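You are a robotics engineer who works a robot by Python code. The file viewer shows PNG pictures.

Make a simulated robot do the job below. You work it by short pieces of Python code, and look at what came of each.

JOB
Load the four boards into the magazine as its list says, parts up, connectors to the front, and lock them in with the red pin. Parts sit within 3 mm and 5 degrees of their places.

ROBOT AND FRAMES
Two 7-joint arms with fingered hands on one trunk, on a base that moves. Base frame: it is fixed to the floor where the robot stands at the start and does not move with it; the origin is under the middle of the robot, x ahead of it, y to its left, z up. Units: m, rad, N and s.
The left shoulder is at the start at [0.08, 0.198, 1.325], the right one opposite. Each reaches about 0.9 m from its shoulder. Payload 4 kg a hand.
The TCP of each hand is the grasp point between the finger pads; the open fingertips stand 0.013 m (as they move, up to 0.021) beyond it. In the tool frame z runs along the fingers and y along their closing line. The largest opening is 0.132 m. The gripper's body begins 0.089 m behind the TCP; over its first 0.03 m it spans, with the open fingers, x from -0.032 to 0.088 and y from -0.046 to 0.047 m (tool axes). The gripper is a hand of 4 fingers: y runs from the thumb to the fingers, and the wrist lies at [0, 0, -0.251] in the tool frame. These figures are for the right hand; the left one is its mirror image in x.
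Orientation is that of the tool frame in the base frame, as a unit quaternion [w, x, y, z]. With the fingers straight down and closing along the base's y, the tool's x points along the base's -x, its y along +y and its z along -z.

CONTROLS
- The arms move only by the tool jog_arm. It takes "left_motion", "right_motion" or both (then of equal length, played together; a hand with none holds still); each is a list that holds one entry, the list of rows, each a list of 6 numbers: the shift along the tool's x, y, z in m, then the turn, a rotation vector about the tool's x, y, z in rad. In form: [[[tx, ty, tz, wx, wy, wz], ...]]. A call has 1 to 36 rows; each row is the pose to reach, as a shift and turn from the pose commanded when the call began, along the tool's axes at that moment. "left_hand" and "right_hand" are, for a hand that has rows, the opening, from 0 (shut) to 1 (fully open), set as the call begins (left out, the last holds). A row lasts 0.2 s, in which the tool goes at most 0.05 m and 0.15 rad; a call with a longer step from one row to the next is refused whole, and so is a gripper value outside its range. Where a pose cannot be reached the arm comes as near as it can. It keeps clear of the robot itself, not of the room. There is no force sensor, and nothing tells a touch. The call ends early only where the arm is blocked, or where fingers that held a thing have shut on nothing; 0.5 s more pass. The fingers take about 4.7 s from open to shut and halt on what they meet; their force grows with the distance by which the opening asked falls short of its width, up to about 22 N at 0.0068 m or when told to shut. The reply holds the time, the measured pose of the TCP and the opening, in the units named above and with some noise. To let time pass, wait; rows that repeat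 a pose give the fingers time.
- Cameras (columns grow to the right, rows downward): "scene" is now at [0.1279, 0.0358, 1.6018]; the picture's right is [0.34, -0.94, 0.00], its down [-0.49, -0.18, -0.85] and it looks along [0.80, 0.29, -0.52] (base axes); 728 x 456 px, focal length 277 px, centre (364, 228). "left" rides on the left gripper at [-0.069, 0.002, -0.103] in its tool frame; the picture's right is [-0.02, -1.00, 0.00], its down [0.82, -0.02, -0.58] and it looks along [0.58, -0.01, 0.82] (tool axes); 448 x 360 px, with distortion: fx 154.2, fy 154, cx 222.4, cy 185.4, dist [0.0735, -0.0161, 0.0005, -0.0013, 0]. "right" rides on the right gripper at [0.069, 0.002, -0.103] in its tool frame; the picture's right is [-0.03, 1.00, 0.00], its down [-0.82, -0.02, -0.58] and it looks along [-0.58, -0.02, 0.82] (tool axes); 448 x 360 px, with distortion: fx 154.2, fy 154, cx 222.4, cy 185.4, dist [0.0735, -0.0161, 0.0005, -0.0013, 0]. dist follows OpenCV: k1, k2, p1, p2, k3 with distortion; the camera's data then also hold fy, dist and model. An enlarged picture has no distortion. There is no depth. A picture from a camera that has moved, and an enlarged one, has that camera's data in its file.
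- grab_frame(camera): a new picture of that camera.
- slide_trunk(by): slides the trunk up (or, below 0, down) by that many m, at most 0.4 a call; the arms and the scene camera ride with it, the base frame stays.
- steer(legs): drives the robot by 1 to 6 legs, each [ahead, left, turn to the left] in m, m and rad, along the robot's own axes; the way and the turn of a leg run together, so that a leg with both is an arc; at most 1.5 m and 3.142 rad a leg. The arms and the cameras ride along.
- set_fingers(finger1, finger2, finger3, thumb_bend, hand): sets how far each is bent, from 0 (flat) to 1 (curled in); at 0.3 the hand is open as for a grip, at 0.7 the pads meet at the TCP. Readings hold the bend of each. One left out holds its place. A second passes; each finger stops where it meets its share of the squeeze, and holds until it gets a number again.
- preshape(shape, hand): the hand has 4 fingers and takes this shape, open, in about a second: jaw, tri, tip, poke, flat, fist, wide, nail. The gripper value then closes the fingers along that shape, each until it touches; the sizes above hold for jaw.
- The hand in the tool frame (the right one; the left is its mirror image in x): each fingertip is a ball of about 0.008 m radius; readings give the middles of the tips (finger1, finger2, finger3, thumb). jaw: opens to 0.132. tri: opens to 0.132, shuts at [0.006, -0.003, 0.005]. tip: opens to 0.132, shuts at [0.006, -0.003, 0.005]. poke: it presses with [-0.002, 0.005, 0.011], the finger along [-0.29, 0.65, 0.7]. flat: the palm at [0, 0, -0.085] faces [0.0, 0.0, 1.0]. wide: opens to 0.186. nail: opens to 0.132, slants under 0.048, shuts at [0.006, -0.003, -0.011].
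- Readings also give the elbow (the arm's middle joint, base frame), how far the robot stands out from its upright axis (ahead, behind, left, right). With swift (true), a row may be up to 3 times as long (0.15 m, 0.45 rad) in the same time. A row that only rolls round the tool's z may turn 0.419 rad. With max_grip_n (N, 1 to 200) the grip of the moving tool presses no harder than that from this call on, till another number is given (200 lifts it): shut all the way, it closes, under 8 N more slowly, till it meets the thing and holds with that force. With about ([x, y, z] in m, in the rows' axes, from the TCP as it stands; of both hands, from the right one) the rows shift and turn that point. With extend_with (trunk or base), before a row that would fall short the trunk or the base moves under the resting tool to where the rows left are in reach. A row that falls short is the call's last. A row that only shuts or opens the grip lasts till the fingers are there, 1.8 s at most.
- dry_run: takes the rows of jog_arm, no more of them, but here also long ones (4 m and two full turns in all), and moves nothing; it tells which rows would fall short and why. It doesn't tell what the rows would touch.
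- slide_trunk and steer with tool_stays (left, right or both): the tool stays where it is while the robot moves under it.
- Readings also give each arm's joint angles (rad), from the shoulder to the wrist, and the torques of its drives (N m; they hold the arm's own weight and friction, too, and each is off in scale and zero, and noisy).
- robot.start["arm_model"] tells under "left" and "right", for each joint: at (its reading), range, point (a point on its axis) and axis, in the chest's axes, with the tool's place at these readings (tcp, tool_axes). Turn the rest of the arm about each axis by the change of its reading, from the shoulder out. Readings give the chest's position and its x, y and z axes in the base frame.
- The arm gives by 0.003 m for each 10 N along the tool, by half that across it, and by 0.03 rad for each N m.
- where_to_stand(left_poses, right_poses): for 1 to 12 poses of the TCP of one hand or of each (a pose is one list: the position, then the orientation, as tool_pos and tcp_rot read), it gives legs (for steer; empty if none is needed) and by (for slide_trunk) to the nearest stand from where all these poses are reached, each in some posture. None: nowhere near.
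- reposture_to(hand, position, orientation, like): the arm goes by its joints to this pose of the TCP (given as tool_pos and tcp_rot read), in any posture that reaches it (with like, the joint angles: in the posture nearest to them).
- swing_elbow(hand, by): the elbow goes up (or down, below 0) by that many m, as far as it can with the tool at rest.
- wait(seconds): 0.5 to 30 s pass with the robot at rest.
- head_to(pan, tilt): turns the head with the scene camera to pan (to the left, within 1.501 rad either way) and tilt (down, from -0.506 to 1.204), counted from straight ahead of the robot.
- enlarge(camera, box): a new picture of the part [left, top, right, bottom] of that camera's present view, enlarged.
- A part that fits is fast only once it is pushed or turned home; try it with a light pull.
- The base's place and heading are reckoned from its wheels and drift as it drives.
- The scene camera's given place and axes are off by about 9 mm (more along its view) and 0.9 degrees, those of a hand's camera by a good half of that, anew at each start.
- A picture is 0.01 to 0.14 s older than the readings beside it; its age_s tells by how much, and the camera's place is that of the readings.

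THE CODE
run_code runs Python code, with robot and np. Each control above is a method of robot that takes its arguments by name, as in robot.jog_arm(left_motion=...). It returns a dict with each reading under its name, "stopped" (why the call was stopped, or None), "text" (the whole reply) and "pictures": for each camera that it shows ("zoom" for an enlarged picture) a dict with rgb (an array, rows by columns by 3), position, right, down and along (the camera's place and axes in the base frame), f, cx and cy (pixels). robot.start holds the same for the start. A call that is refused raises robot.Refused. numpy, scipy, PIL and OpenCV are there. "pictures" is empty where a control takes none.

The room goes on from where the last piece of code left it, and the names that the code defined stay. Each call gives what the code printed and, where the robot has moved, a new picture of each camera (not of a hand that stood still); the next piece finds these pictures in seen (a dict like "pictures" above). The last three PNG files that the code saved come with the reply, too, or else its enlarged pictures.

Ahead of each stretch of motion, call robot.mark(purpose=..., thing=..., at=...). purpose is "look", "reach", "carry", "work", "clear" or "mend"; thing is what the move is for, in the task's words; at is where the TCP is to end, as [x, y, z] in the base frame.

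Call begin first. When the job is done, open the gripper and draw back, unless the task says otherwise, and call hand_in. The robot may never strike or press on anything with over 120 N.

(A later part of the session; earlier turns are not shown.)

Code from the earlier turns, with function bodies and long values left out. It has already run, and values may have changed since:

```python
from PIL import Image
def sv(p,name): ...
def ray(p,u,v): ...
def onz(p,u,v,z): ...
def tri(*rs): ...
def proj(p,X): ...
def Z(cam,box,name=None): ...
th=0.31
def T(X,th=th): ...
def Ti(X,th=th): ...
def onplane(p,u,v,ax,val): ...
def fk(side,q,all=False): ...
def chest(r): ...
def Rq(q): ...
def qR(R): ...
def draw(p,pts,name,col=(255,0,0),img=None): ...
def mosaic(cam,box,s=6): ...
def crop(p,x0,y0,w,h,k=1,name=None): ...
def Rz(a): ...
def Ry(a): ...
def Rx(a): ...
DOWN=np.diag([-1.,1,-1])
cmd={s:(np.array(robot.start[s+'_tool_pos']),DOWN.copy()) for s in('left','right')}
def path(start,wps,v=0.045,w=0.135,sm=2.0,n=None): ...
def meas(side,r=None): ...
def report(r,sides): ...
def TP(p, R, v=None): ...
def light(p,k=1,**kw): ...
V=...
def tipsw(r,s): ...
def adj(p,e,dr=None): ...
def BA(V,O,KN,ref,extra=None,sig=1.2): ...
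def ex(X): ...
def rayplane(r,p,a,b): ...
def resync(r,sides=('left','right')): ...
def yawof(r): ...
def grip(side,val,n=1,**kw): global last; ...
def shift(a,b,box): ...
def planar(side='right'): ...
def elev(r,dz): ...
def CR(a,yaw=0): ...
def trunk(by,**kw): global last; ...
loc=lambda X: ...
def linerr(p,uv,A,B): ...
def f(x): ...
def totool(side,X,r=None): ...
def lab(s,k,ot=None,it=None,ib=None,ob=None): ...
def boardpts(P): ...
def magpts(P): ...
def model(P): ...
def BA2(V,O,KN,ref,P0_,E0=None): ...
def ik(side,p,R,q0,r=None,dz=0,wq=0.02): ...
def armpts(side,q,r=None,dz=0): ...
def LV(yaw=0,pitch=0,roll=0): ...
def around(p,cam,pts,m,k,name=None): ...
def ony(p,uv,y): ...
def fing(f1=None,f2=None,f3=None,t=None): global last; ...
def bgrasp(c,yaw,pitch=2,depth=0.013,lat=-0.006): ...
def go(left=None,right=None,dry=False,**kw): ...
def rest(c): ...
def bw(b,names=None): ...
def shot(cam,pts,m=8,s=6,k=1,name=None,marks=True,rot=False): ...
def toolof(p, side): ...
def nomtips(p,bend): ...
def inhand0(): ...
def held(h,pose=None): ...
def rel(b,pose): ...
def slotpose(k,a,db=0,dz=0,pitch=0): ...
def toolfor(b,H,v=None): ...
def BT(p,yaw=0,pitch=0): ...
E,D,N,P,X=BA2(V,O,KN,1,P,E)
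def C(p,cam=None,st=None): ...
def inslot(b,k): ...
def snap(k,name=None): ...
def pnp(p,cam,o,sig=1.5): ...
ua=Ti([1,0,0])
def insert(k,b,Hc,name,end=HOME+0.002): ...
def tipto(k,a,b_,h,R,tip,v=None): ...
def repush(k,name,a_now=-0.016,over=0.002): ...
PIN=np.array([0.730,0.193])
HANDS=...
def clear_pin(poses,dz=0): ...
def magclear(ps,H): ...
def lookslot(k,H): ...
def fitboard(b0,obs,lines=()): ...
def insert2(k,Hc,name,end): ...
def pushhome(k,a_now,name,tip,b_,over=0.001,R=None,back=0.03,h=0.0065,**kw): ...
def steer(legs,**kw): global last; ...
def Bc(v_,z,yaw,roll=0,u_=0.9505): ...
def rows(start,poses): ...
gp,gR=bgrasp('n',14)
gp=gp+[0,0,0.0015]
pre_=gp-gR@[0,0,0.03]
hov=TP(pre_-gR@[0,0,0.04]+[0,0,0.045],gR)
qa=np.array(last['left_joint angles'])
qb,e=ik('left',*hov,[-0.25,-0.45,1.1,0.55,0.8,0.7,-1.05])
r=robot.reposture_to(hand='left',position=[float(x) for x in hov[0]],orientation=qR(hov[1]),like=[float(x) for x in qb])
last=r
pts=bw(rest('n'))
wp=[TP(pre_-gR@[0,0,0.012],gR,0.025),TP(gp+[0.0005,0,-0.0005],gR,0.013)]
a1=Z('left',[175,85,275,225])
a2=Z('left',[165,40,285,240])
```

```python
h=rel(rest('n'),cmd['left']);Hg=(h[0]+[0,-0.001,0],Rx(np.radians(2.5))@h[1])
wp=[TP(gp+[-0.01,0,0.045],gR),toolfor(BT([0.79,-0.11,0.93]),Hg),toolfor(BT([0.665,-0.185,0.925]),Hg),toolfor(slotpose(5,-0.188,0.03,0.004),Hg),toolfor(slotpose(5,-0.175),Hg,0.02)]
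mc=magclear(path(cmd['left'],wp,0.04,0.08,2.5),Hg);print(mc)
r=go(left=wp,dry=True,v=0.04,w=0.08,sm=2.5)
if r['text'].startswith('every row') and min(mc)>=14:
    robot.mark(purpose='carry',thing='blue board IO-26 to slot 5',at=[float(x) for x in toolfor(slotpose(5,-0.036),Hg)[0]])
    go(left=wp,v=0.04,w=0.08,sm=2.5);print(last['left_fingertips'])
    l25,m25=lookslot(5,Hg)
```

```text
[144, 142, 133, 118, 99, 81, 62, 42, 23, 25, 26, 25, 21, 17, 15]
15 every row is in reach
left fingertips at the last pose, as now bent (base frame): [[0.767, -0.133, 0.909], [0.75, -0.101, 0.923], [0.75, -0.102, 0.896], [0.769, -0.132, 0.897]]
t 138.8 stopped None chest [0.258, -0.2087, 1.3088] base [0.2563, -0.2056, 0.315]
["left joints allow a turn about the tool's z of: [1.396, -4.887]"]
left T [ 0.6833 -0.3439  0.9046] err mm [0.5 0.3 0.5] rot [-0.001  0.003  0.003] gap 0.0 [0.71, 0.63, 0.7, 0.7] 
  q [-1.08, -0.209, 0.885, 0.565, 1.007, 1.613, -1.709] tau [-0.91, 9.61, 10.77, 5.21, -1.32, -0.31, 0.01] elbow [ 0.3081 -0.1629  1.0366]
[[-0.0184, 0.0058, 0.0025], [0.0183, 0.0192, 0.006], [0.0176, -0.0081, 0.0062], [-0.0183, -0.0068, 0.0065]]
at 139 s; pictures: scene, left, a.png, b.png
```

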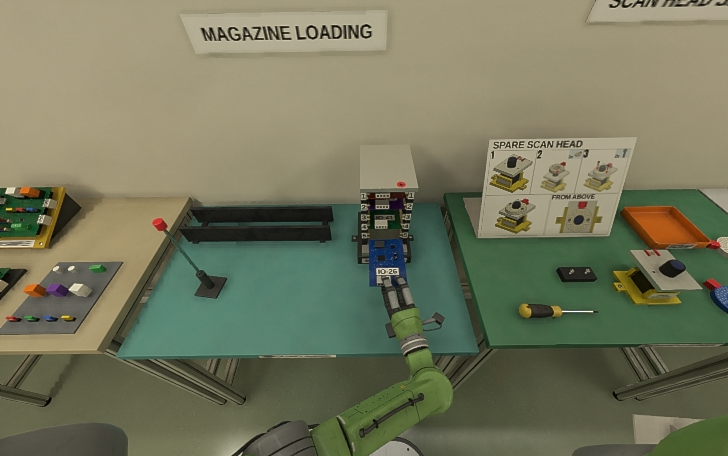

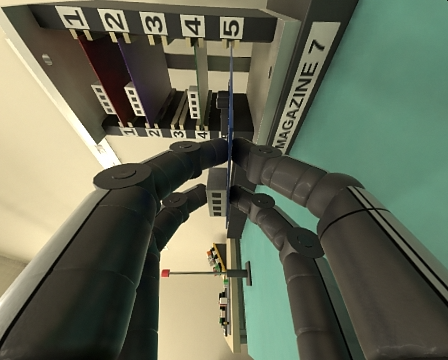

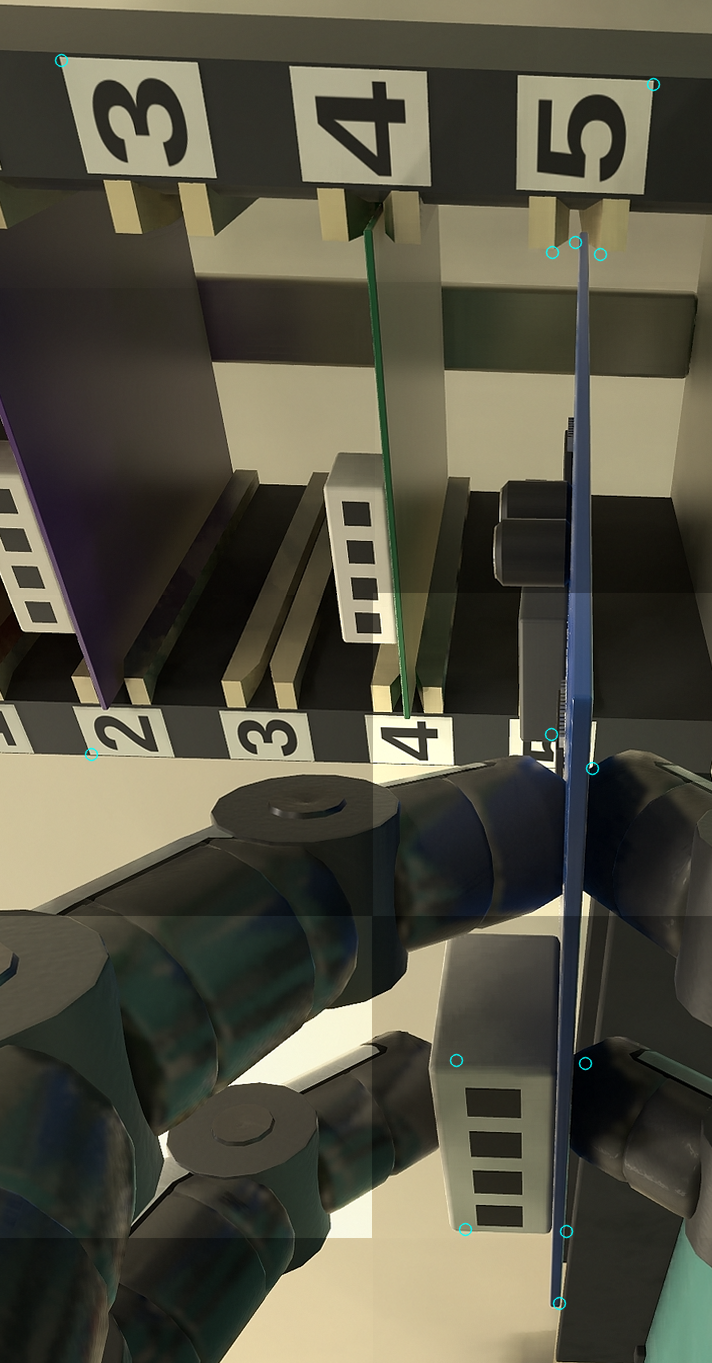

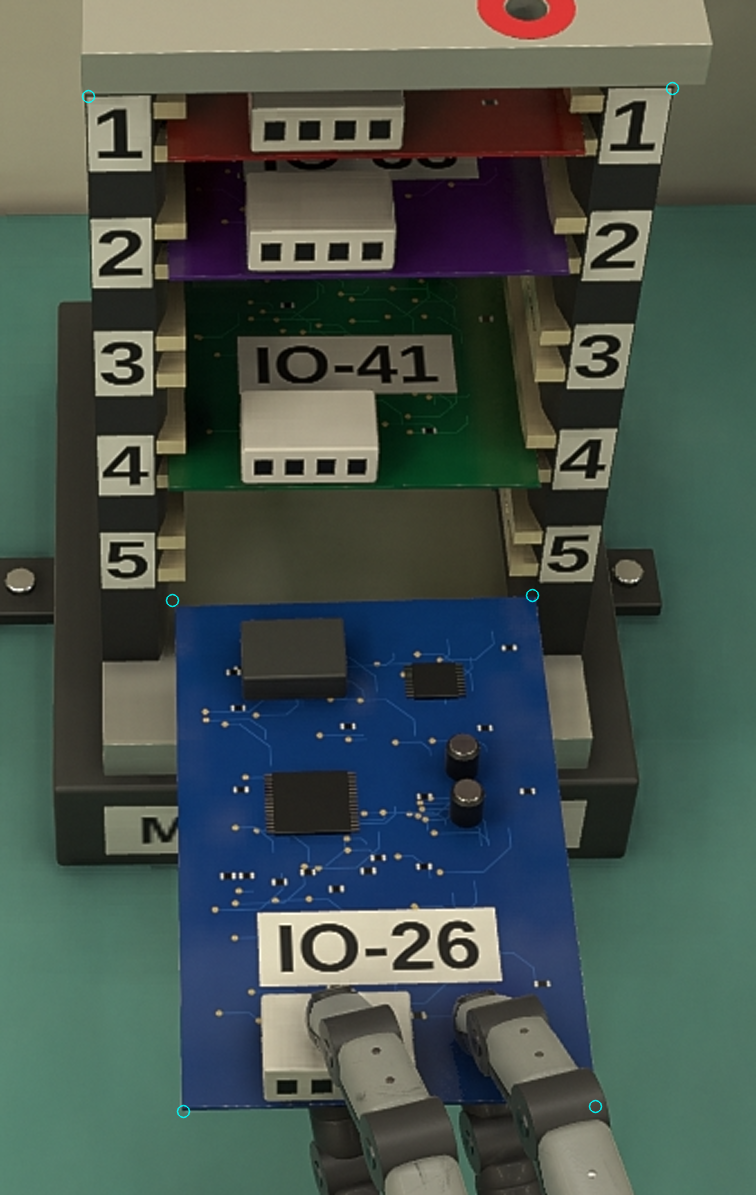

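```python
pnp(l25,'left',{**lab('R',3,(60,57),(88,174),(217,178),(197,62)),**lab('R',4,(289,66),(302,181),(430,186),(427,71)),**lab('R',5,(517,75),(516,190),(643,194),(653,80)),**lab('L',2,(90,755),(76,707),(161,709),(172,757)),**lab('L',3,(229,758),(220,711),(307,713),(314,761)),**lab('L',4,(369,762),(365,715),(453,717),(454,765))})
pnp(m25,'scene',{**lab('L',1,None,None,(151,169),(90,170)),**lab('L',2,(92,218),(152,217),(153,286),(93,288)),**lab('L',3,(95,331),(153,330),(154,394),(96,395)),**lab('L',4,(98,436),(154,435),(155,494),(99,495)),**lab('L',5,(100,533),(155,532),(156,588),(101,589)),**lab('R',1,None,None,(599,164),(662,163)),**lab('R',5,(599,526),(545,527),(539,582),(592,581)),**dict(roofFL=(81,55),roofFR=(712,45))})
b=fitboard(held(Hg),[(l25,'left',dict(FR=(572,699),FRu=(592,699),FL=(551,1304),BR=(580,233),BRu=(588,233)),1.5),(m25,'scene',dict(BL=(175,605),BR=(537,597),FL=(180,1108)),1.5)])
inslot(b,5);Hc=rel(b,cmd['left'])
print('tips in board',[b[1].T@(t-b[0]) for t in tipsw(last,'left')])
s_=slotpose(5,0);cc_=(bw(b)[:4]-s_[0])@s_[1]
if np.abs(cc_[:,2]).max()<0.005:
    insert2(5,Hc,'blue board IO-26',-0.036)
    if np.linalg.norm(meas('left')[0]-cmd['left'][0])<0.004:
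        fing(.645,.565,.655,.655);snap(5,'b.png')
```

```text
pnp [ 0.  -0.1  0.9  0.8 -0.7  0.6] rms 0.6
pnp [-0.1 -0.1 -0.2 -0.3  0.  -0.3] rms 0.5
res [-0.8 -0.1  0.9  0.2  0.   0.  -0.5 -0.1  0.1 -0.1  0.5  0.7 -1.   0.2  0.4 -0.9 -0.5 -0.2  0.4]
board T [ 0.6742 -0.3365  0.9052] ypr deg [ 0.17  1.73 -1.7 ]
corners vs slot mm (in,left,up) FL,FR,BL,BR [[-174.4, 50.6, 1.3], [-175.3, -49.4, 4.2], [-14.5, 49.0, -3.6], [-15.4, -51.0, -0.6]] ypr [-0.58  1.73 -1.7 ]
tips in board [array([ 0.016 , -0.0248,  0.005 ]), array([0.0095, 0.0112, 0.0193]), array([ 0.0109,  0.0114, -0.008 ]), array([ 0.0202, -0.0233, -0.0074])]
14 every row is in reach
left fingertips at the last pose, as now bent (base frame): [[0.899, -0.089, 0.907], [0.882, -0.058, 0.921], [0.883, -0.057, 0.894], [0.902, -0.087, 0.894]]
t 142.0 stopped None chest [0.2585, -0.2088, 1.3088] base [0.2563, -0.2056, 0.315]
["left joints allow a turn about the tool's z of: [1.571, -4.538]"]
left T [ 0.8217 -0.3431  0.9014] err mm [ 0.  -0.2  0. ] rot [ 0.002  0.001 -0.002] gap 0.0 [0.71, 0.63, 0.7, 0.7] 
  q [-0.808, 0.351, 0.449, 0.3, 0.899, 1.36, -1.429] tau [-0.39, 14.24, 10.3, 4.44, -0.71, -0.08, 0.03] elbow [ 0.4013 -0.2226  1.0612]
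[[-0.0184, 0.0058, 0.0025], [0.0183, 0.0192, 0.006], [0.0176, -0.0081, 0.0062], [-0.0195, -0.0057, 0.0053]]
t 143.4 stopped None chest [0.2586, -0.209, 1.3087] base [0.2563, -0.2056, 0.315]
left T [ 0.8216 -0.3431  0.901 ] err mm [-0.1 -0.2 -0.4] rot [ 0.002  0.001 -0.002] gap 0.019 [0.64, 0.56, 0.65, 0.65] 
  q [-0.808, 0.347, 0.45, 0.302, 0.899, 1.358, -1.429] tau [-0.83, 15.14, 10.53, 4.64, -0.98, 0.06, 0.04] elbow [ 0.4006 -0.2225  1.0609]
  tips [[-0.0181, 0.0184, 0.0052], [0.0175, 0.0307, 0.0056], [0.0175, -0.0172, 0.0049], [-0.0179, -0.0169, 0.0054]]
at 143 s; pictures: scene, left, a.png, b.png
```

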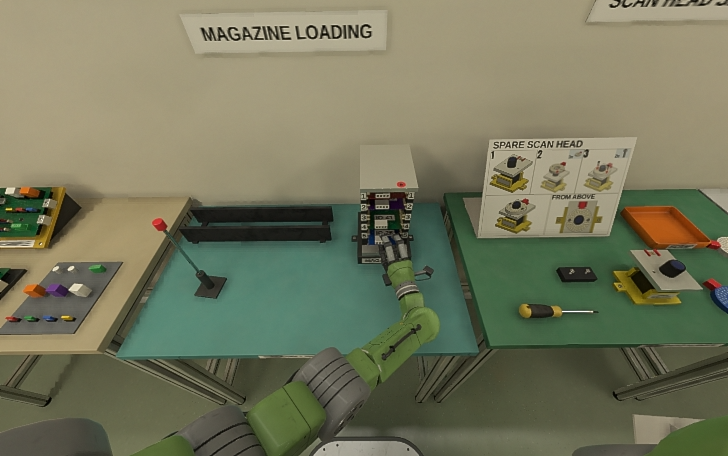

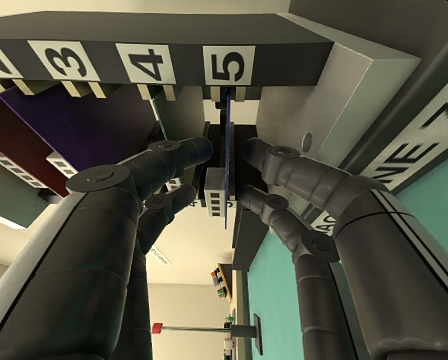

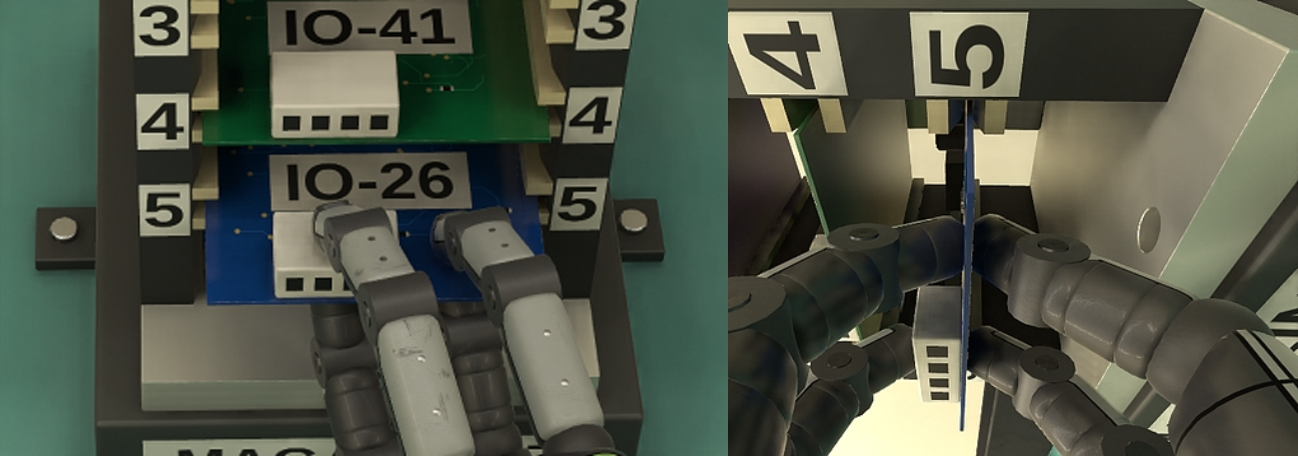

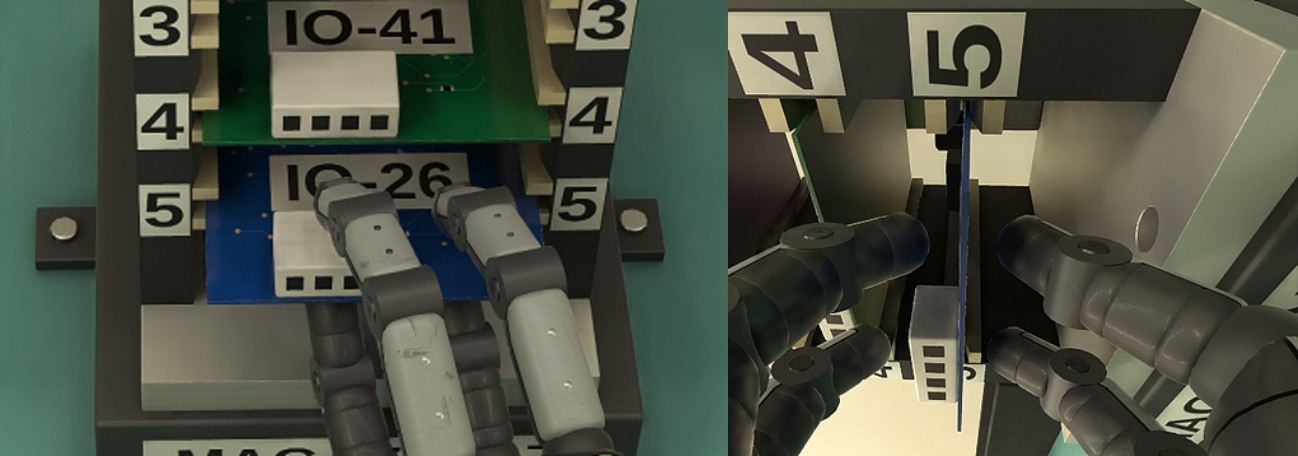

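```python
s11=pushhome(5,-0.036,'blue board',[-0.018,0.018,0.005],0.004,over=0.001,R=Rz(th)@LV(14,13),back=0.032)
PINX=[Ti([PIN[0],PIN[1],z]) for z in(0.80,0.88,1.096)]
m26=shot('scene',PINX,12,6,2,'b.png',marks=False);l26=shot('left',PINX,10,6,1,'c.png',marks=False)
```

```text
11 every row is in reach
left fingertips at the last pose, as now bent (base frame): [[0.896, -0.06, 0.909], [0.881, -0.028, 0.921], [0.871, -0.034, 0.875], [0.89, -0.064, 0.876]]
t 146.1 stopped None chest [0.2576, -0.2087, 1.3096] base [0.2562, -0.2056, 0.315]
["left joints allow a turn about the tool's z of: [1.396, -4.887]"]
left T [ 0.8182 -0.3168  0.8934] err mm [-4.  -1.1  0.9] rot [ 0.001 -0.003  0.001] gap 0.0171 [0.65, 0.56, 0.65, 0.65] 
  q [-0.752, -0.01, 0.894, 0.426, 1.363, 1.124, -1.712] tau [0.16, 14.07, 11.87, 5.43, -0.97, -0.68, -0.01] elbow [ 0.3699 -0.1816  1.0618]
[[-0.0183, 0.0161, 0.0049], [0.0175, 0.0307, 0.0056], [0.0175, -0.0172, 0.0049], [-0.0179, -0.0169, 0.0054]]
at 146 s; pictures: scene, left, a.png, b.png, c.png
```

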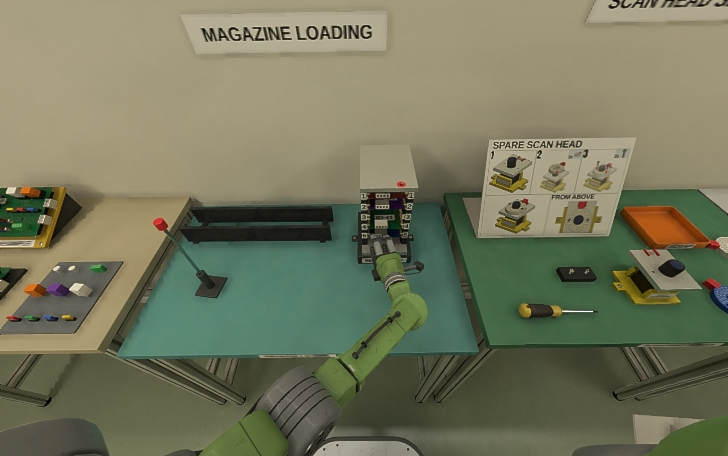

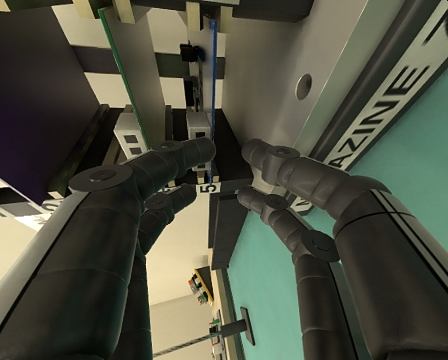

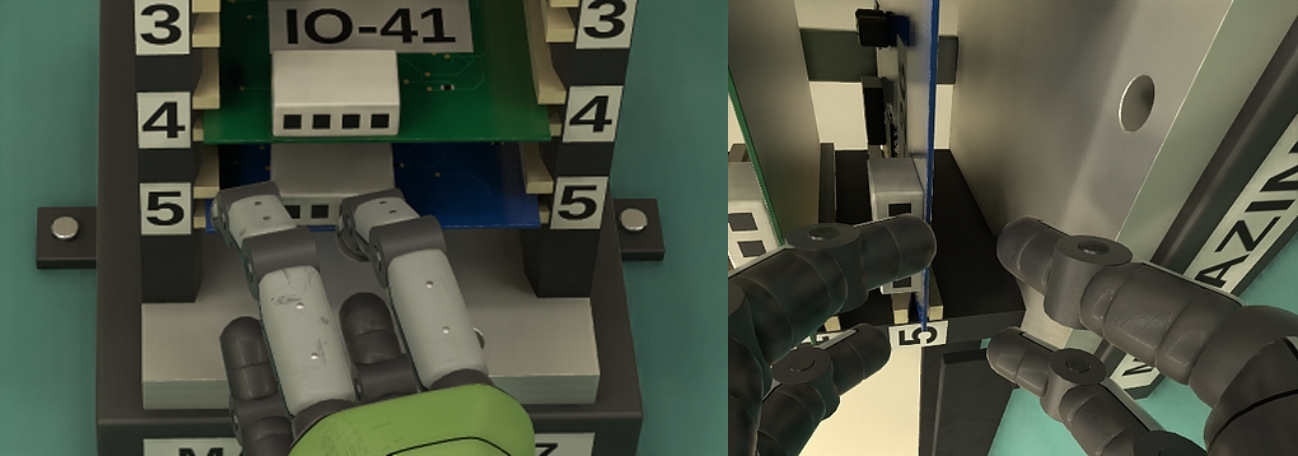

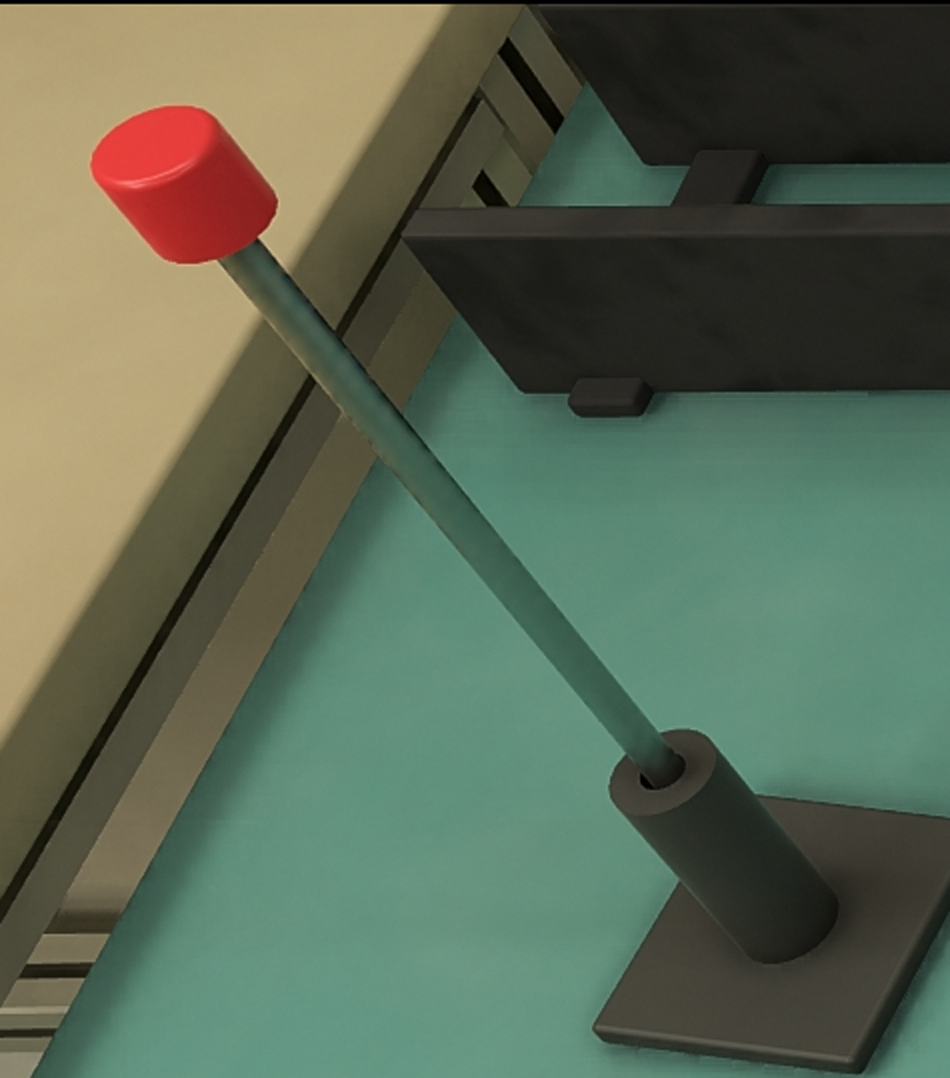

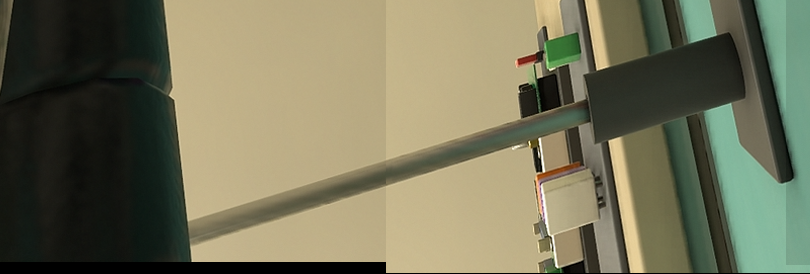

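```python
cm,cl=C(m26,'scene'),C(l26,'left')
on=lambda uv:rayplane(ray(cm,*uv),cl,(191,231),(588,111))
kt,kb,st=on((153,145)),on((216,222)),on((663,771));print(T(kt),T(kb),T(st),T(on((786,921))))
def dax(p,uv,A,B): o,d=ray(p,*uv);n=np.cross(d,B-A);return abs((A-o)@n)/np.linalg.norm(n)
print('knob d',dax(cm,(125,216),kt,st)+dax(cm,(248,154),kt,st),'shaft d',dax(cm,(461,560),kt,st)+dax(cm,(517,560),kt,st),dax(cl,(400,155),kt,st)+dax(cl,(400,181),kt,st),'stand',dax(cl,(660,52),kt,st)+dax(cl,(660,123),kt,st))
c4=adj(V['m4c'],E['scene']+N['M4']);zr=P['z1']+P['zr'];zf_=P['z1']+P['zf']
print('hole d',np.linalg.norm(onz(c4,596,573,zr)-onz(c4,642,573,zr)),np.linalg.norm(onz(c4,527,1201,zf_)-onz(c4,567,1201,zf_)),T(X['hole']),T(X['hole2']))
def minelev(r,dz):
    best=None
    for e in np.radians(np.arange(-40,90,0.25)):
        el=r+1j*dz-np.exp(1j*(e+np.pi/2))*(-0.0354-0.3052j);d=abs(el);a,b_=0.168,abs(0.0364-0.168j)
        if d>a+b_: continue
        g=np.arccos((d*d-a*a-b_*b_)/(2*a*b_))
        for gg in(g,-g):
            q3=gg-np.arctan2(0.0364,0.168);q2=np.angle(el)+np.pi/2-np.angle(a+b_*np.exp(1j*gg));q4=e+np.pi/2-q2-q3
            if -0.42<q3<1.63 and 0.07<q4<2.5 and -1.1<q2<2.1: return round(float(np.degrees(e)),1)
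for dz in(0.1,0.15,0.2,0.22,0.24): print(dz,[(r_,minelev(r_,dz)) for r_ in(0.5,0.54,0.56,0.58,0.59,0.6,0.61,0.62)])
```

```text
[0.7298 0.1912 1.0964] [0.7298 0.1914 1.0747] [0.7295 0.194  0.8791] [0.7294 0.1946 0.8091]
knob d 0.022403202299018772 shaft d 0.008253624051976008 0.00810616886234467 stand 0.023499813759738704
hole d 0.010440163216521515 0.011401538396596134 [ 0.8332 -0.3653  1.1129] [ 0.8332 -0.3653  0.8554]
0.1 [(0.5, 32.0), (0.54, 29.0), (0.56, 27.0), (0.58, 24.8), (0.59, 23.2), (0.6, 21.8), (0.61, 20.0), (0.62, 18.0)]
0.15 [(0.5, 36.8), (0.54, 33.0), (0.56, 30.8), (0.58, 28.2), (0.59, 26.5), (0.6, 24.8), (0.61, 22.5), (0.62, 10.5)]
0.2 [(0.5, 41.0), (0.54, 36.5), (0.56, 33.8), (0.58, 30.8), (0.59, 28.8), (0.6, 26.0), (0.61, 17.2), (0.62, None)]
0.22 [(0.5, 42.2), (0.54, 37.8), (0.56, 34.8), (0.58, 31.3), (0.59, 28.8), (0.6, 25.5), (0.61, None), (0.62, None)]
0.24 [(0.5, 43.8), (0.54, 38.5), (0.56, 35.5), (0.58, 31.3), (0.59, 28.5), (0.6, 25.2), (0.61, None), (0.62, None)]
at 146 s; pictures: none, as the robot has not moved
```

```python
PT=np.array([0.018,0,0.005])
def PR(yaw,tilt=27): return Rz(np.radians(yaw))@Ry(np.radians(-tilt))@Rz(np.pi)@DOWN
def PP(p,R,v=None): return TP(np.array(p)-R@PT,R,v)
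print(PR(0))
KNOB=np.array([0.7298,0.1912,1.0964])
c=cmd['left'];back=(c[0]-0.06*ua+[0,0,0.02],c[1])
qa,e=ik('left',*back,last['left_joint angles'])
for hv in ([0,-0.0,0.045],[-0.01,-0.07,0.07],[-0.01,-0.12,0.08]):
    hov=PP(KNOB+hv,PR(15))
    qb,e=ik('left',*hov,[0.55,-0.1,1.5,0.5,2.0,2.0,0.8]);print(qb,e)
    o=[]
    for s in np.linspace(0,1,21):
        p,R,pts,_=armpts('left',qa+(qb-qa)*s)
        sp=[(p+R@np.array(x),r_) for x,r_ in HANDS]
        o.append((round(1e3*min(np.linalg.norm([*(x[:2]-PIN),max(0,x[2]-1.085)])-r_-0.013 for x,r_ in sp)),round(1e3*min(np.linalg.norm([max(0,0.81-x[0]),max(0,abs(x[1]+0.335)-0.08),max(0,x[2]-1.113)])-r_ for x,r_ in sp))))
    print(o)
```

```text
[[ 0.891 -0.     0.454]
 [-0.    -1.     0.   ]
 [ 0.454 -0.    -0.891]]
[ 0.5991 -0.0179  1.6581  0.6332  2.4556  2.3067  0.4592] 0.00012069099901094162
[(464, 22), (423, 4), (383, -5), (346, 1), (310, 18), (279, 28), (250, 60), (219, 74), (190, 74), (163, 86), (138, 109), (117, 139), (99, 172), (83, 208), (58, 245), (33, 283), (8, 317), (-8, 340), (-13, 359), (8, 380), (33, 401)]
[ 0.4598 -0.1148  1.6581  0.8976  2.1676  2.6141  0.355 ] 0.00024162910457481424
[(464, 22), (423, 6), (384, -1), (347, 4), (313, 20), (283, 32), (256, 59), (226, 83), (197, 84), (173, 92), (153, 110), (136, 135), (124, 164), (102, 196), (83, 226), (66, 253), (54, 278), (48, 293), (50, 308), (59, 326), (72, 343)]
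[ 0.3334 -0.1478  1.6581  0.9996  1.95    2.7938  0.2893] 0.00047997408591823106
[(464, 22), (425, 8), (387, 1), (351, 6), (319, 20), (289, 35), (264, 56), (235, 77), (209, 88), (187, 96), (170, 110), (157, 131), (144, 156), (126, 178), (111, 200), (99, 226), (93, 248), (91, 258), (94, 270), (102, 285), (110, 299)]
at 146 s; pictures: none, as the robot has not moved
```

```python
robot.mark(purpose='clear',thing='blue board IO-26',at=[float(x) for x in c[0]-0.10*ua+[0,0,0.03]])
go(left=[(c[0]-0.03*ua,c[1],0.025),(c[0]-0.10*ua+[0,0,0.03],c[1])])
robot.mark(purpose='reach',thing='red lock pin',at=[float(x) for x in PP(KNOB-[0,0,0.01],PR(15))[0]])
trunk(0.105)
qa=np.array(last['left_joint angles']);hov=PP(KNOB+[-0.005,-0.06,0.065],PR(15))
qb,e=ik('left',*hov,[0.5,-0.2,1.5,0.7,2.2,2.0,0.5]);print(qb,e)
o=[]
for s in np.linspace(0,1,31):
    p,R,pts,_=armpts('left',qa+(qb-qa)*s)
    sp=[(p+R@np.array(x),r_) for x,r_ in HANDS]
    o.append((round(1e3*min(np.linalg.norm([*(x[:2]-PIN),max(0,x[2]-1.085)])-r_-0.013 for x,r_ in sp)),round(1e3*min(np.linalg.norm([max(0,0.81-x[0]),max(0,abs(x[1]+0.335)-0.08),max(0,x[2]-1.113)])-r_ for x,r_ in sp))))
print(np.min(o,0))
m27=shot('scene',[X['roofFL'],X['roofFR'],X['flFL'],X['flFR'],X['hole']],6,6,2.2,'a.png',marks=False)
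if np.min(o)>=28:
    r=robot.reposture_to(hand='left',position=[float(x) for x in hov[0]],orientation=qR(hov[1]),like=[float(x) for x in qb]);last=r;cmd['left']=hov;report(r,['left'])
    l27=shot('left',[Ti(KNOB),Ti(KNOB-[0,0,0.022]),st],20,6,1,'b.png')
```

```text
t 147.6 stopped None chest [0.2592, -0.2087, 1.3088] base [0.2564, -0.2056, 0.315]
["left joints allow a turn about the tool's z of: [1.222, -5.061]"]
left T [ 0.7213 -0.3149  0.9233] err mm [-0.8  0.8  0.8] rot [0.003 0.003 0.001] gap 0.0195 [0.64, 0.56, 0.65, 0.65] 
  q [-0.932, -0.426, 1.21, 0.63, 1.37, 1.358, -1.885] tau [-0.8, 9.15, 11.1, 5.01, -1.24, -0.31, 0.08] elbow [ 0.3047 -0.135   1.0628]
t 149.4 stopped None chest [0.2585, -0.2096, 1.4128] base [0.2563, -0.2056, 0.315]
left T [ 0.7206 -0.3151  1.0263] err mm [-1.5  0.6 -1.2] rot [0.002 0.002 0.002] gap 0.0194 [0.64, 0.56, 0.65, 0.65] 
  q [-0.932, -0.431, 1.225, 0.616, 1.367, 1.358, -1.88] tau [-0.82, 8.26, 11.5, 5.39, -1.04, -0.32, 0.01] elbow [ 0.3069 -0.1356  1.1691]
right T [ 0.2263 -1.0118  1.1787] err mm [-0.8  0.8  2. ] rot [0.001 0.004 0.001] gap 0.0019 [0.71, 0.71, 0.71, 0.69] 
  q [1.667, 0.567, 1.251, 0.147, 2.143, 2.585, -2.697] tau [0.44, 16.36, 14.52, 6.75, 0.13, 0.31, -0.04] elbow [ 0.2363 -0.7146  1.3471]
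[ 0.48   -0.3541  1.5876  0.9497  2.5064  2.1381  0.6488] 0.00014785923316547163
[53 34]
t 153.1 stopped None chest [0.2586, -0.2081, 1.4153] base [0.2563, -0.2056, 0.315]
left T [0.7065 0.1265 1.1577] err mm [-0.6  0.1  0. ] rot [-0.    -0.002  0.002] gap 0.0194 [0.64, 0.56, 0.65, 0.65] 
  q [0.476, -0.321, 1.48, 1.077, 2.459, 2.213, 0.613] tau [-0.67, 10.15, 11.67, 5.01, 0.12, -0.39, 0.0] elbow [ 0.3634 -0.0261  1.2235]
at 153 s; pictures: scene, right, left, a.png, b.png
```

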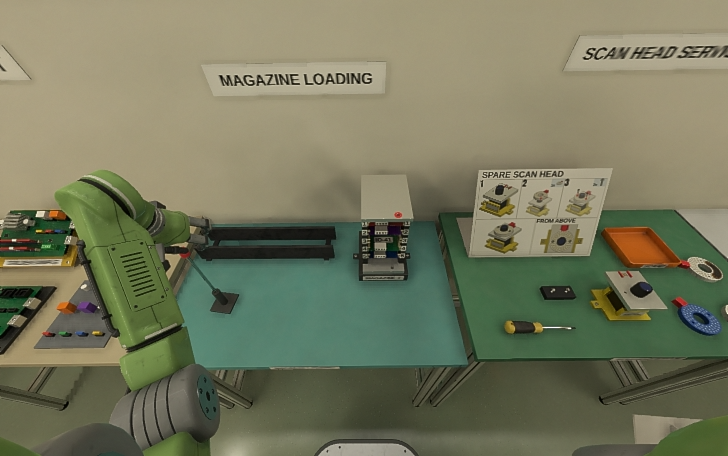

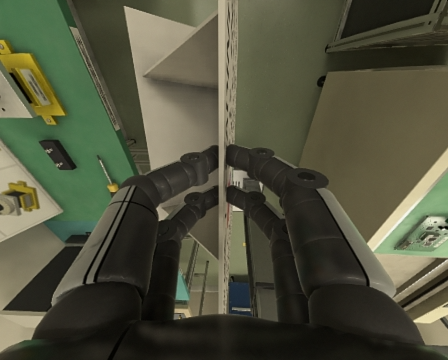

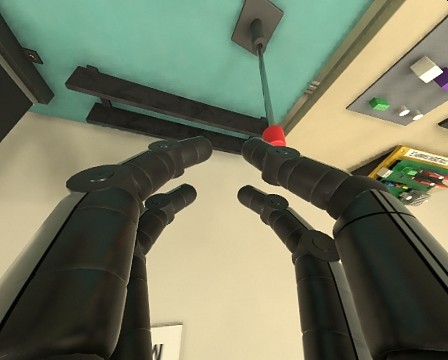

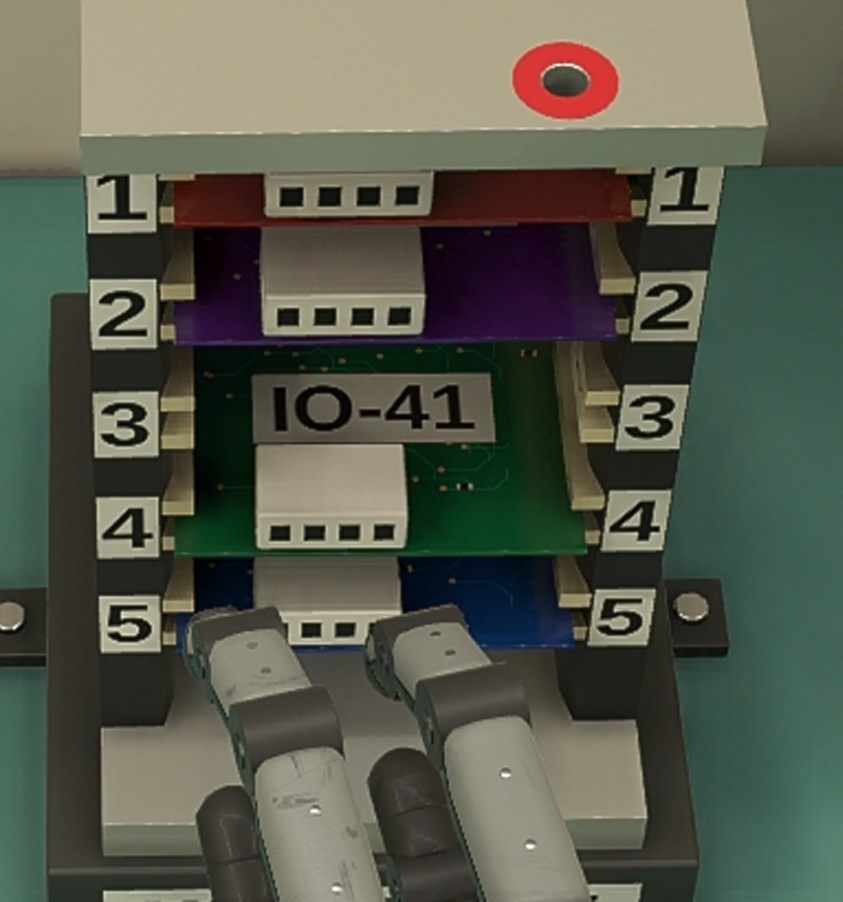

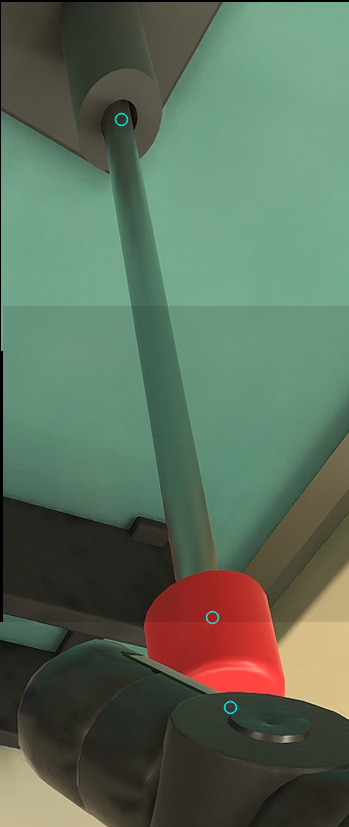

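```python
pnp(m27,'scene',{**lab('L',1,None,None,(156,233),(87,234)),**lab('L',2,(90,281),(156,280),(157,347),(91,348)),**lab('L',3,(93,393),(158,392),(159,456),(95,457)),**lab('L',4,(96,499),(159,498),(160,557),(98,558)),**lab('L',5,(99,597),(160,596),(161,652),(100,653)),**lab('R',1,None,None,(647,226),(715,225)),**lab('R',2,(707,270),(640,271),(631,339),(697,338)),**lab('R',5,(655,589),(595,590),(588,647),(647,646)),**dict(roofFL=(80,135),roofFR=(767,125),hole=(566,80))},2)
for k,uv in((1,(520,221)),(2,(520,340)),(4,(500,551)),(5,(545,646))):
    s=slotpose(k,0);print(k,(((onz(C(m27,'scene'),*uv,s[0][2]-0.0008)-s[0])@s[1])*1e3).round(1))
fing(None,.56,.56,None)
wp=[PP(KNOB+[0,-0.0005,0.035],PR(15),0.025),PP(KNOB+[0,-0.0005,-0.009],PR(15),0.012)]
go(left=wp)
pts=[Ti(KNOB),Ti(KNOB-[0,0,0.022])]+tipsw(last,'left')
l28=shot('left',pts,15,6,1.3,'a.png');m28=shot('scene',pts,12,6,2.5,'b.png');print(last['left_fingertips'])
```

```text
pnp [ 0.1  0.1  0.2  0.5 -0.1  1.2] rms 0.44
1 [ -9.5 -24.8  -0.8]
2 [ -9.5 -27.5  -0.8]
4 [ -8.6 -28.2  -0.8]
5 [ -8.4 -42.1  -0.8]
t 153.9 stopped None chest [0.2586, -0.2082, 1.4153] base [0.2563, -0.2056, 0.315]
left T [0.7065 0.1265 1.1576] err mm [-0.6  0.1 -0.1] rot [ 0.    -0.002 -0.001] gap 0.0194 [0.64, 0.56, 0.56, 0.65] 
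  q [0.476, -0.321, 1.48, 1.077, 2.459, 2.213, 0.613] tau [-0.8, 10.04, 11.77, 4.89, 0.12, -0.34, 0.04] elbow [ 0.3634 -0.0261  1.2235]
  tips [[-0.0185, 0.0183, 0.0065], [0.0175, 0.0307, 0.0056], [0.018, -0.0295, 0.0057], [-0.0179, -0.0169, 0.0054]]
t 156.0 stopped None chest [0.2583, -0.2076, 1.4106] base [0.2563, -0.2056, 0.315]
["left joints allow a turn about the tool's z of: [3.665, -2.443]"]
left T [0.7121 0.187  1.0841] err mm [-0.   1.   0.4] rot [-0.    -0.     0.001] gap 0.0194 [0.64, 0.56, 0.56, 0.65] 
  q [0.599, -0.202, 1.232, 1.044, 2.639, 1.99, 0.616] tau [-0.56, 11.73, 11.99, 5.22, 0.27, -0.42, 0.04] elbow [ 0.3649 -0.0038  1.1926]
[[-0.0185, 0.0183, 0.0065], [0.0175, 0.0307, 0.0056], [0.0178, -0.0305, 0.0064], [-0.0179, -0.0169, 0.0054]]
at 156 s; pictures: scene, left, a.png, b.png
```

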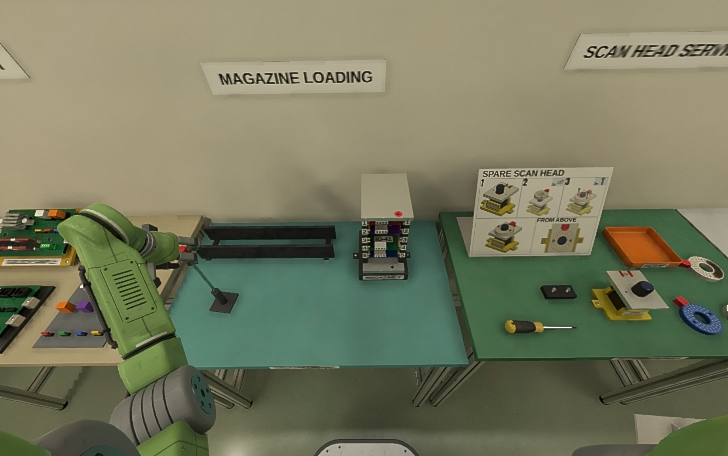

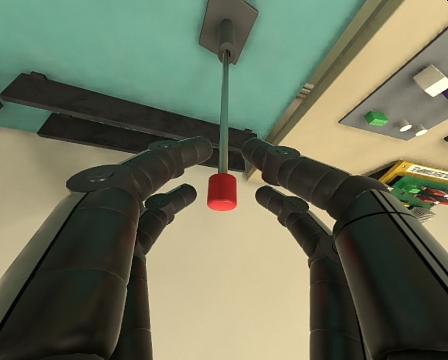

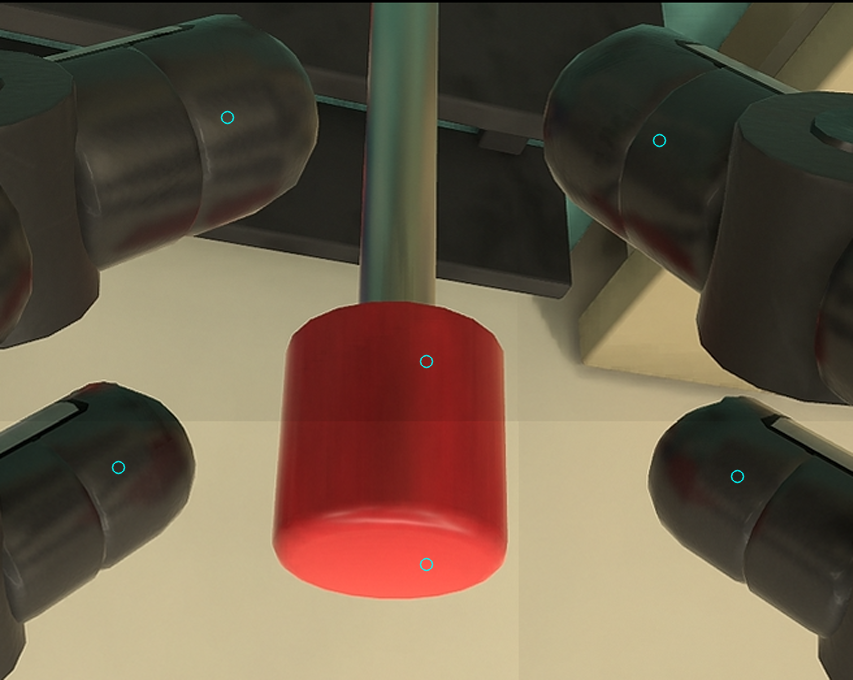

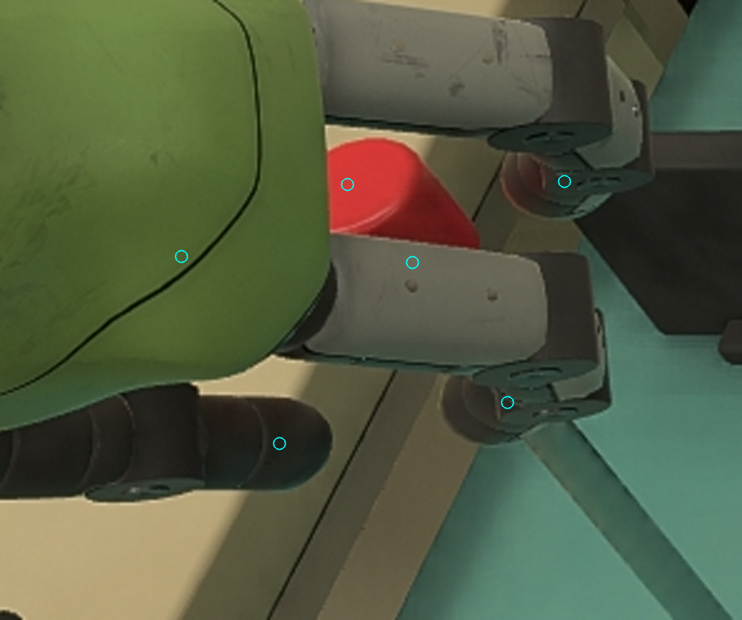

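```python
q,R=toolof(l28,'left');qm,Rm=meas('left')
o,d=ray(C(l28,'left'),390,552);o=qm+Rm@(R.T@(o-q));d=Rm@R.T@d
Xk,e=tri((o,d),ray(C(m28,'scene'),353,186));print(T(Xk),e,'knob(9mm down) in tool',(Xk-[0,0,0.009]-qm)@Rm)
c=cmd['left']
go(left=[(c[0]+c[1]@[0,0.0022,0],c[1])],sm=1)
fing(None,.665,.665,None)
l29=shot('left',[Ti(KNOB),Ti(KNOB-[0,0,0.022]),st]+tipsw(last,'left'),12,6,1,'a.png',marks=False);m29=shot('scene',pts,12,6,2.5,'b.png',marks=False)
```

```text
[0.728  0.188  1.0978] [0.0006612257672319212, 0.0006612257672317133] knob(9mm down) in tool [0.0161 0.0032 0.0029]
t 156.7 stopped None chest [0.2583, -0.2076, 1.4106] base [0.2563, -0.2056, 0.315]
["left joints allow a turn about the tool's z of: [3.665, -2.443]"]
left T [0.7144 0.1838 1.0839] err mm [ 1.7 -0.   0.2] rot [ 0.002 -0.002  0.002] gap 0.0194 [0.64, 0.56, 0.56, 0.65] 
  q [0.593, -0.209, 1.234, 1.052, 2.637, 1.99, 0.621] tau [-0.77, 11.12, 12.08, 5.38, 0.14, -0.38, 0.03] elbow [ 0.3685 -0.004   1.1891]
t 158.0 stopped None chest [0.2583, -0.2075, 1.4106] base [0.2563, -0.2056, 0.315]
left T [0.7143 0.184  1.0837] err mm [1.6 0.1 0. ] rot [ 0.002 -0.002  0.002] gap 0.019 [0.64, 0.65, 0.65, 0.65] 
  q [0.593, -0.209, 1.234, 1.051, 2.637, 1.99, 0.621] tau [-0.81, 11.54, 11.88, 5.28, 0.2, -0.35, 0.04] elbow [ 0.3685 -0.004   1.1891]
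  tips [[-0.0185, 0.0183, 0.0065], [0.0179, 0.0154, 0.0062], [0.0177, -0.0162, 0.0063], [-0.0179, -0.0169, 0.0054]]
at 158 s; pictures: scene, a.png, b.png
```

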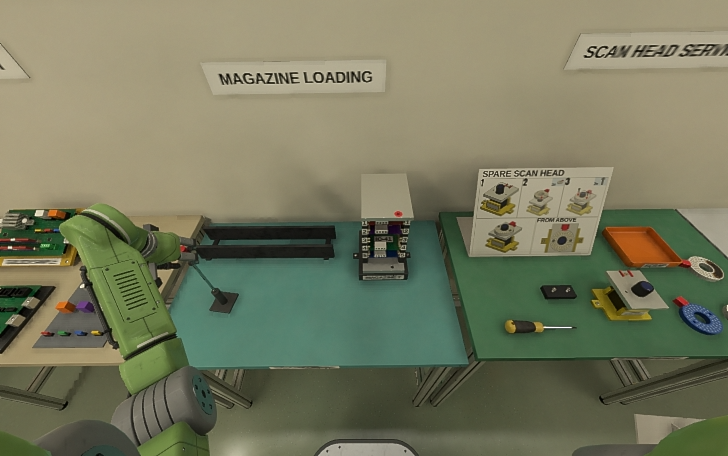

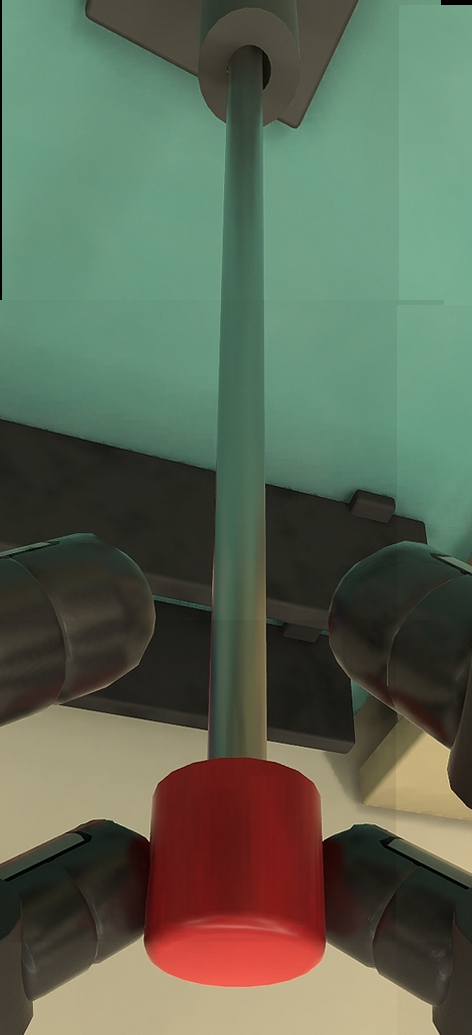

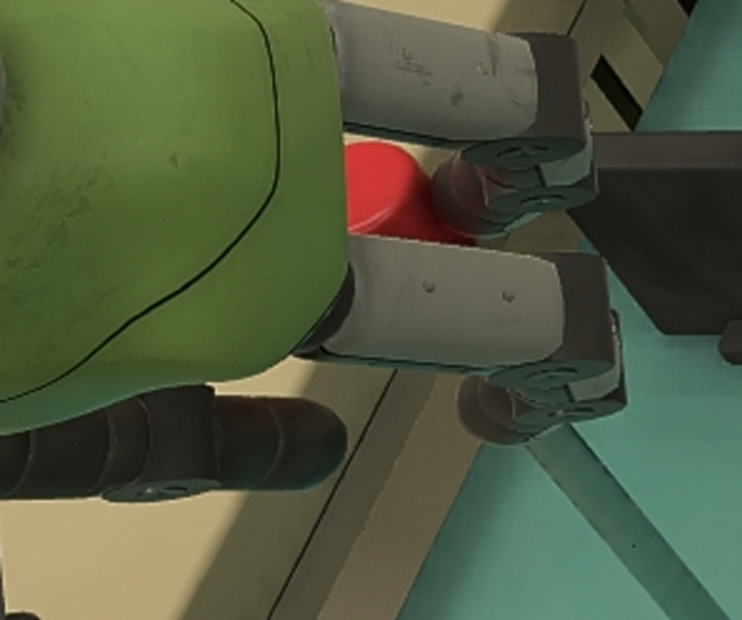

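```python
HOLE=T(X['hole'])
robot.mark(purpose='carry',thing='red lock pin to the ringed hole',at=[float(x) for x in PP(HOLE+[0,0,0.014],PR(-8))[0]])
c=cmd['left'];pin0=c
ref=Z('left',[185,150,265,220])
go(left=[(c[0]+[0,0,0.055],c[1],0.014)])
now=Z('left',[185,150,265,220]);w=Z('left',[150,0,300,120])
Image.fromarray(np.hstack([ref['rgb'],now['rgb'],w['rgb']])).save('a.png');print(last['left_fingertips'])
Z('scene',[130,200,260,325],'b.png');
```

```text
t 159.7 stopped None chest [0.2585, -0.2075, 1.4106] base [0.2563, -0.2056, 0.315]
["left joints allow a turn about the tool's z of: [3.491, -2.618]"]
left T [0.7139 0.1828 1.1382] err mm [ 1.2 -1.  -0.5] rot [-0.    -0.     0.001] gap 0.019 [0.64, 0.65, 0.65, 0.65] 
  q [0.593, -0.157, 1.339, 1.007, 2.543, 2.157, 0.545] tau [-0.47, 12.9, 12.14, 5.15, 0.35, -0.44, -0.01] elbow [0.379  0.0037 1.2169]
[[-0.0185, 0.0183, 0.0065], [0.0179, 0.0154, 0.0062], [0.0177, -0.0162, 0.0063], [-0.0179, -0.0169, 0.0054]]
at 160 s; pictures: scene, left, a.png, b.png
```

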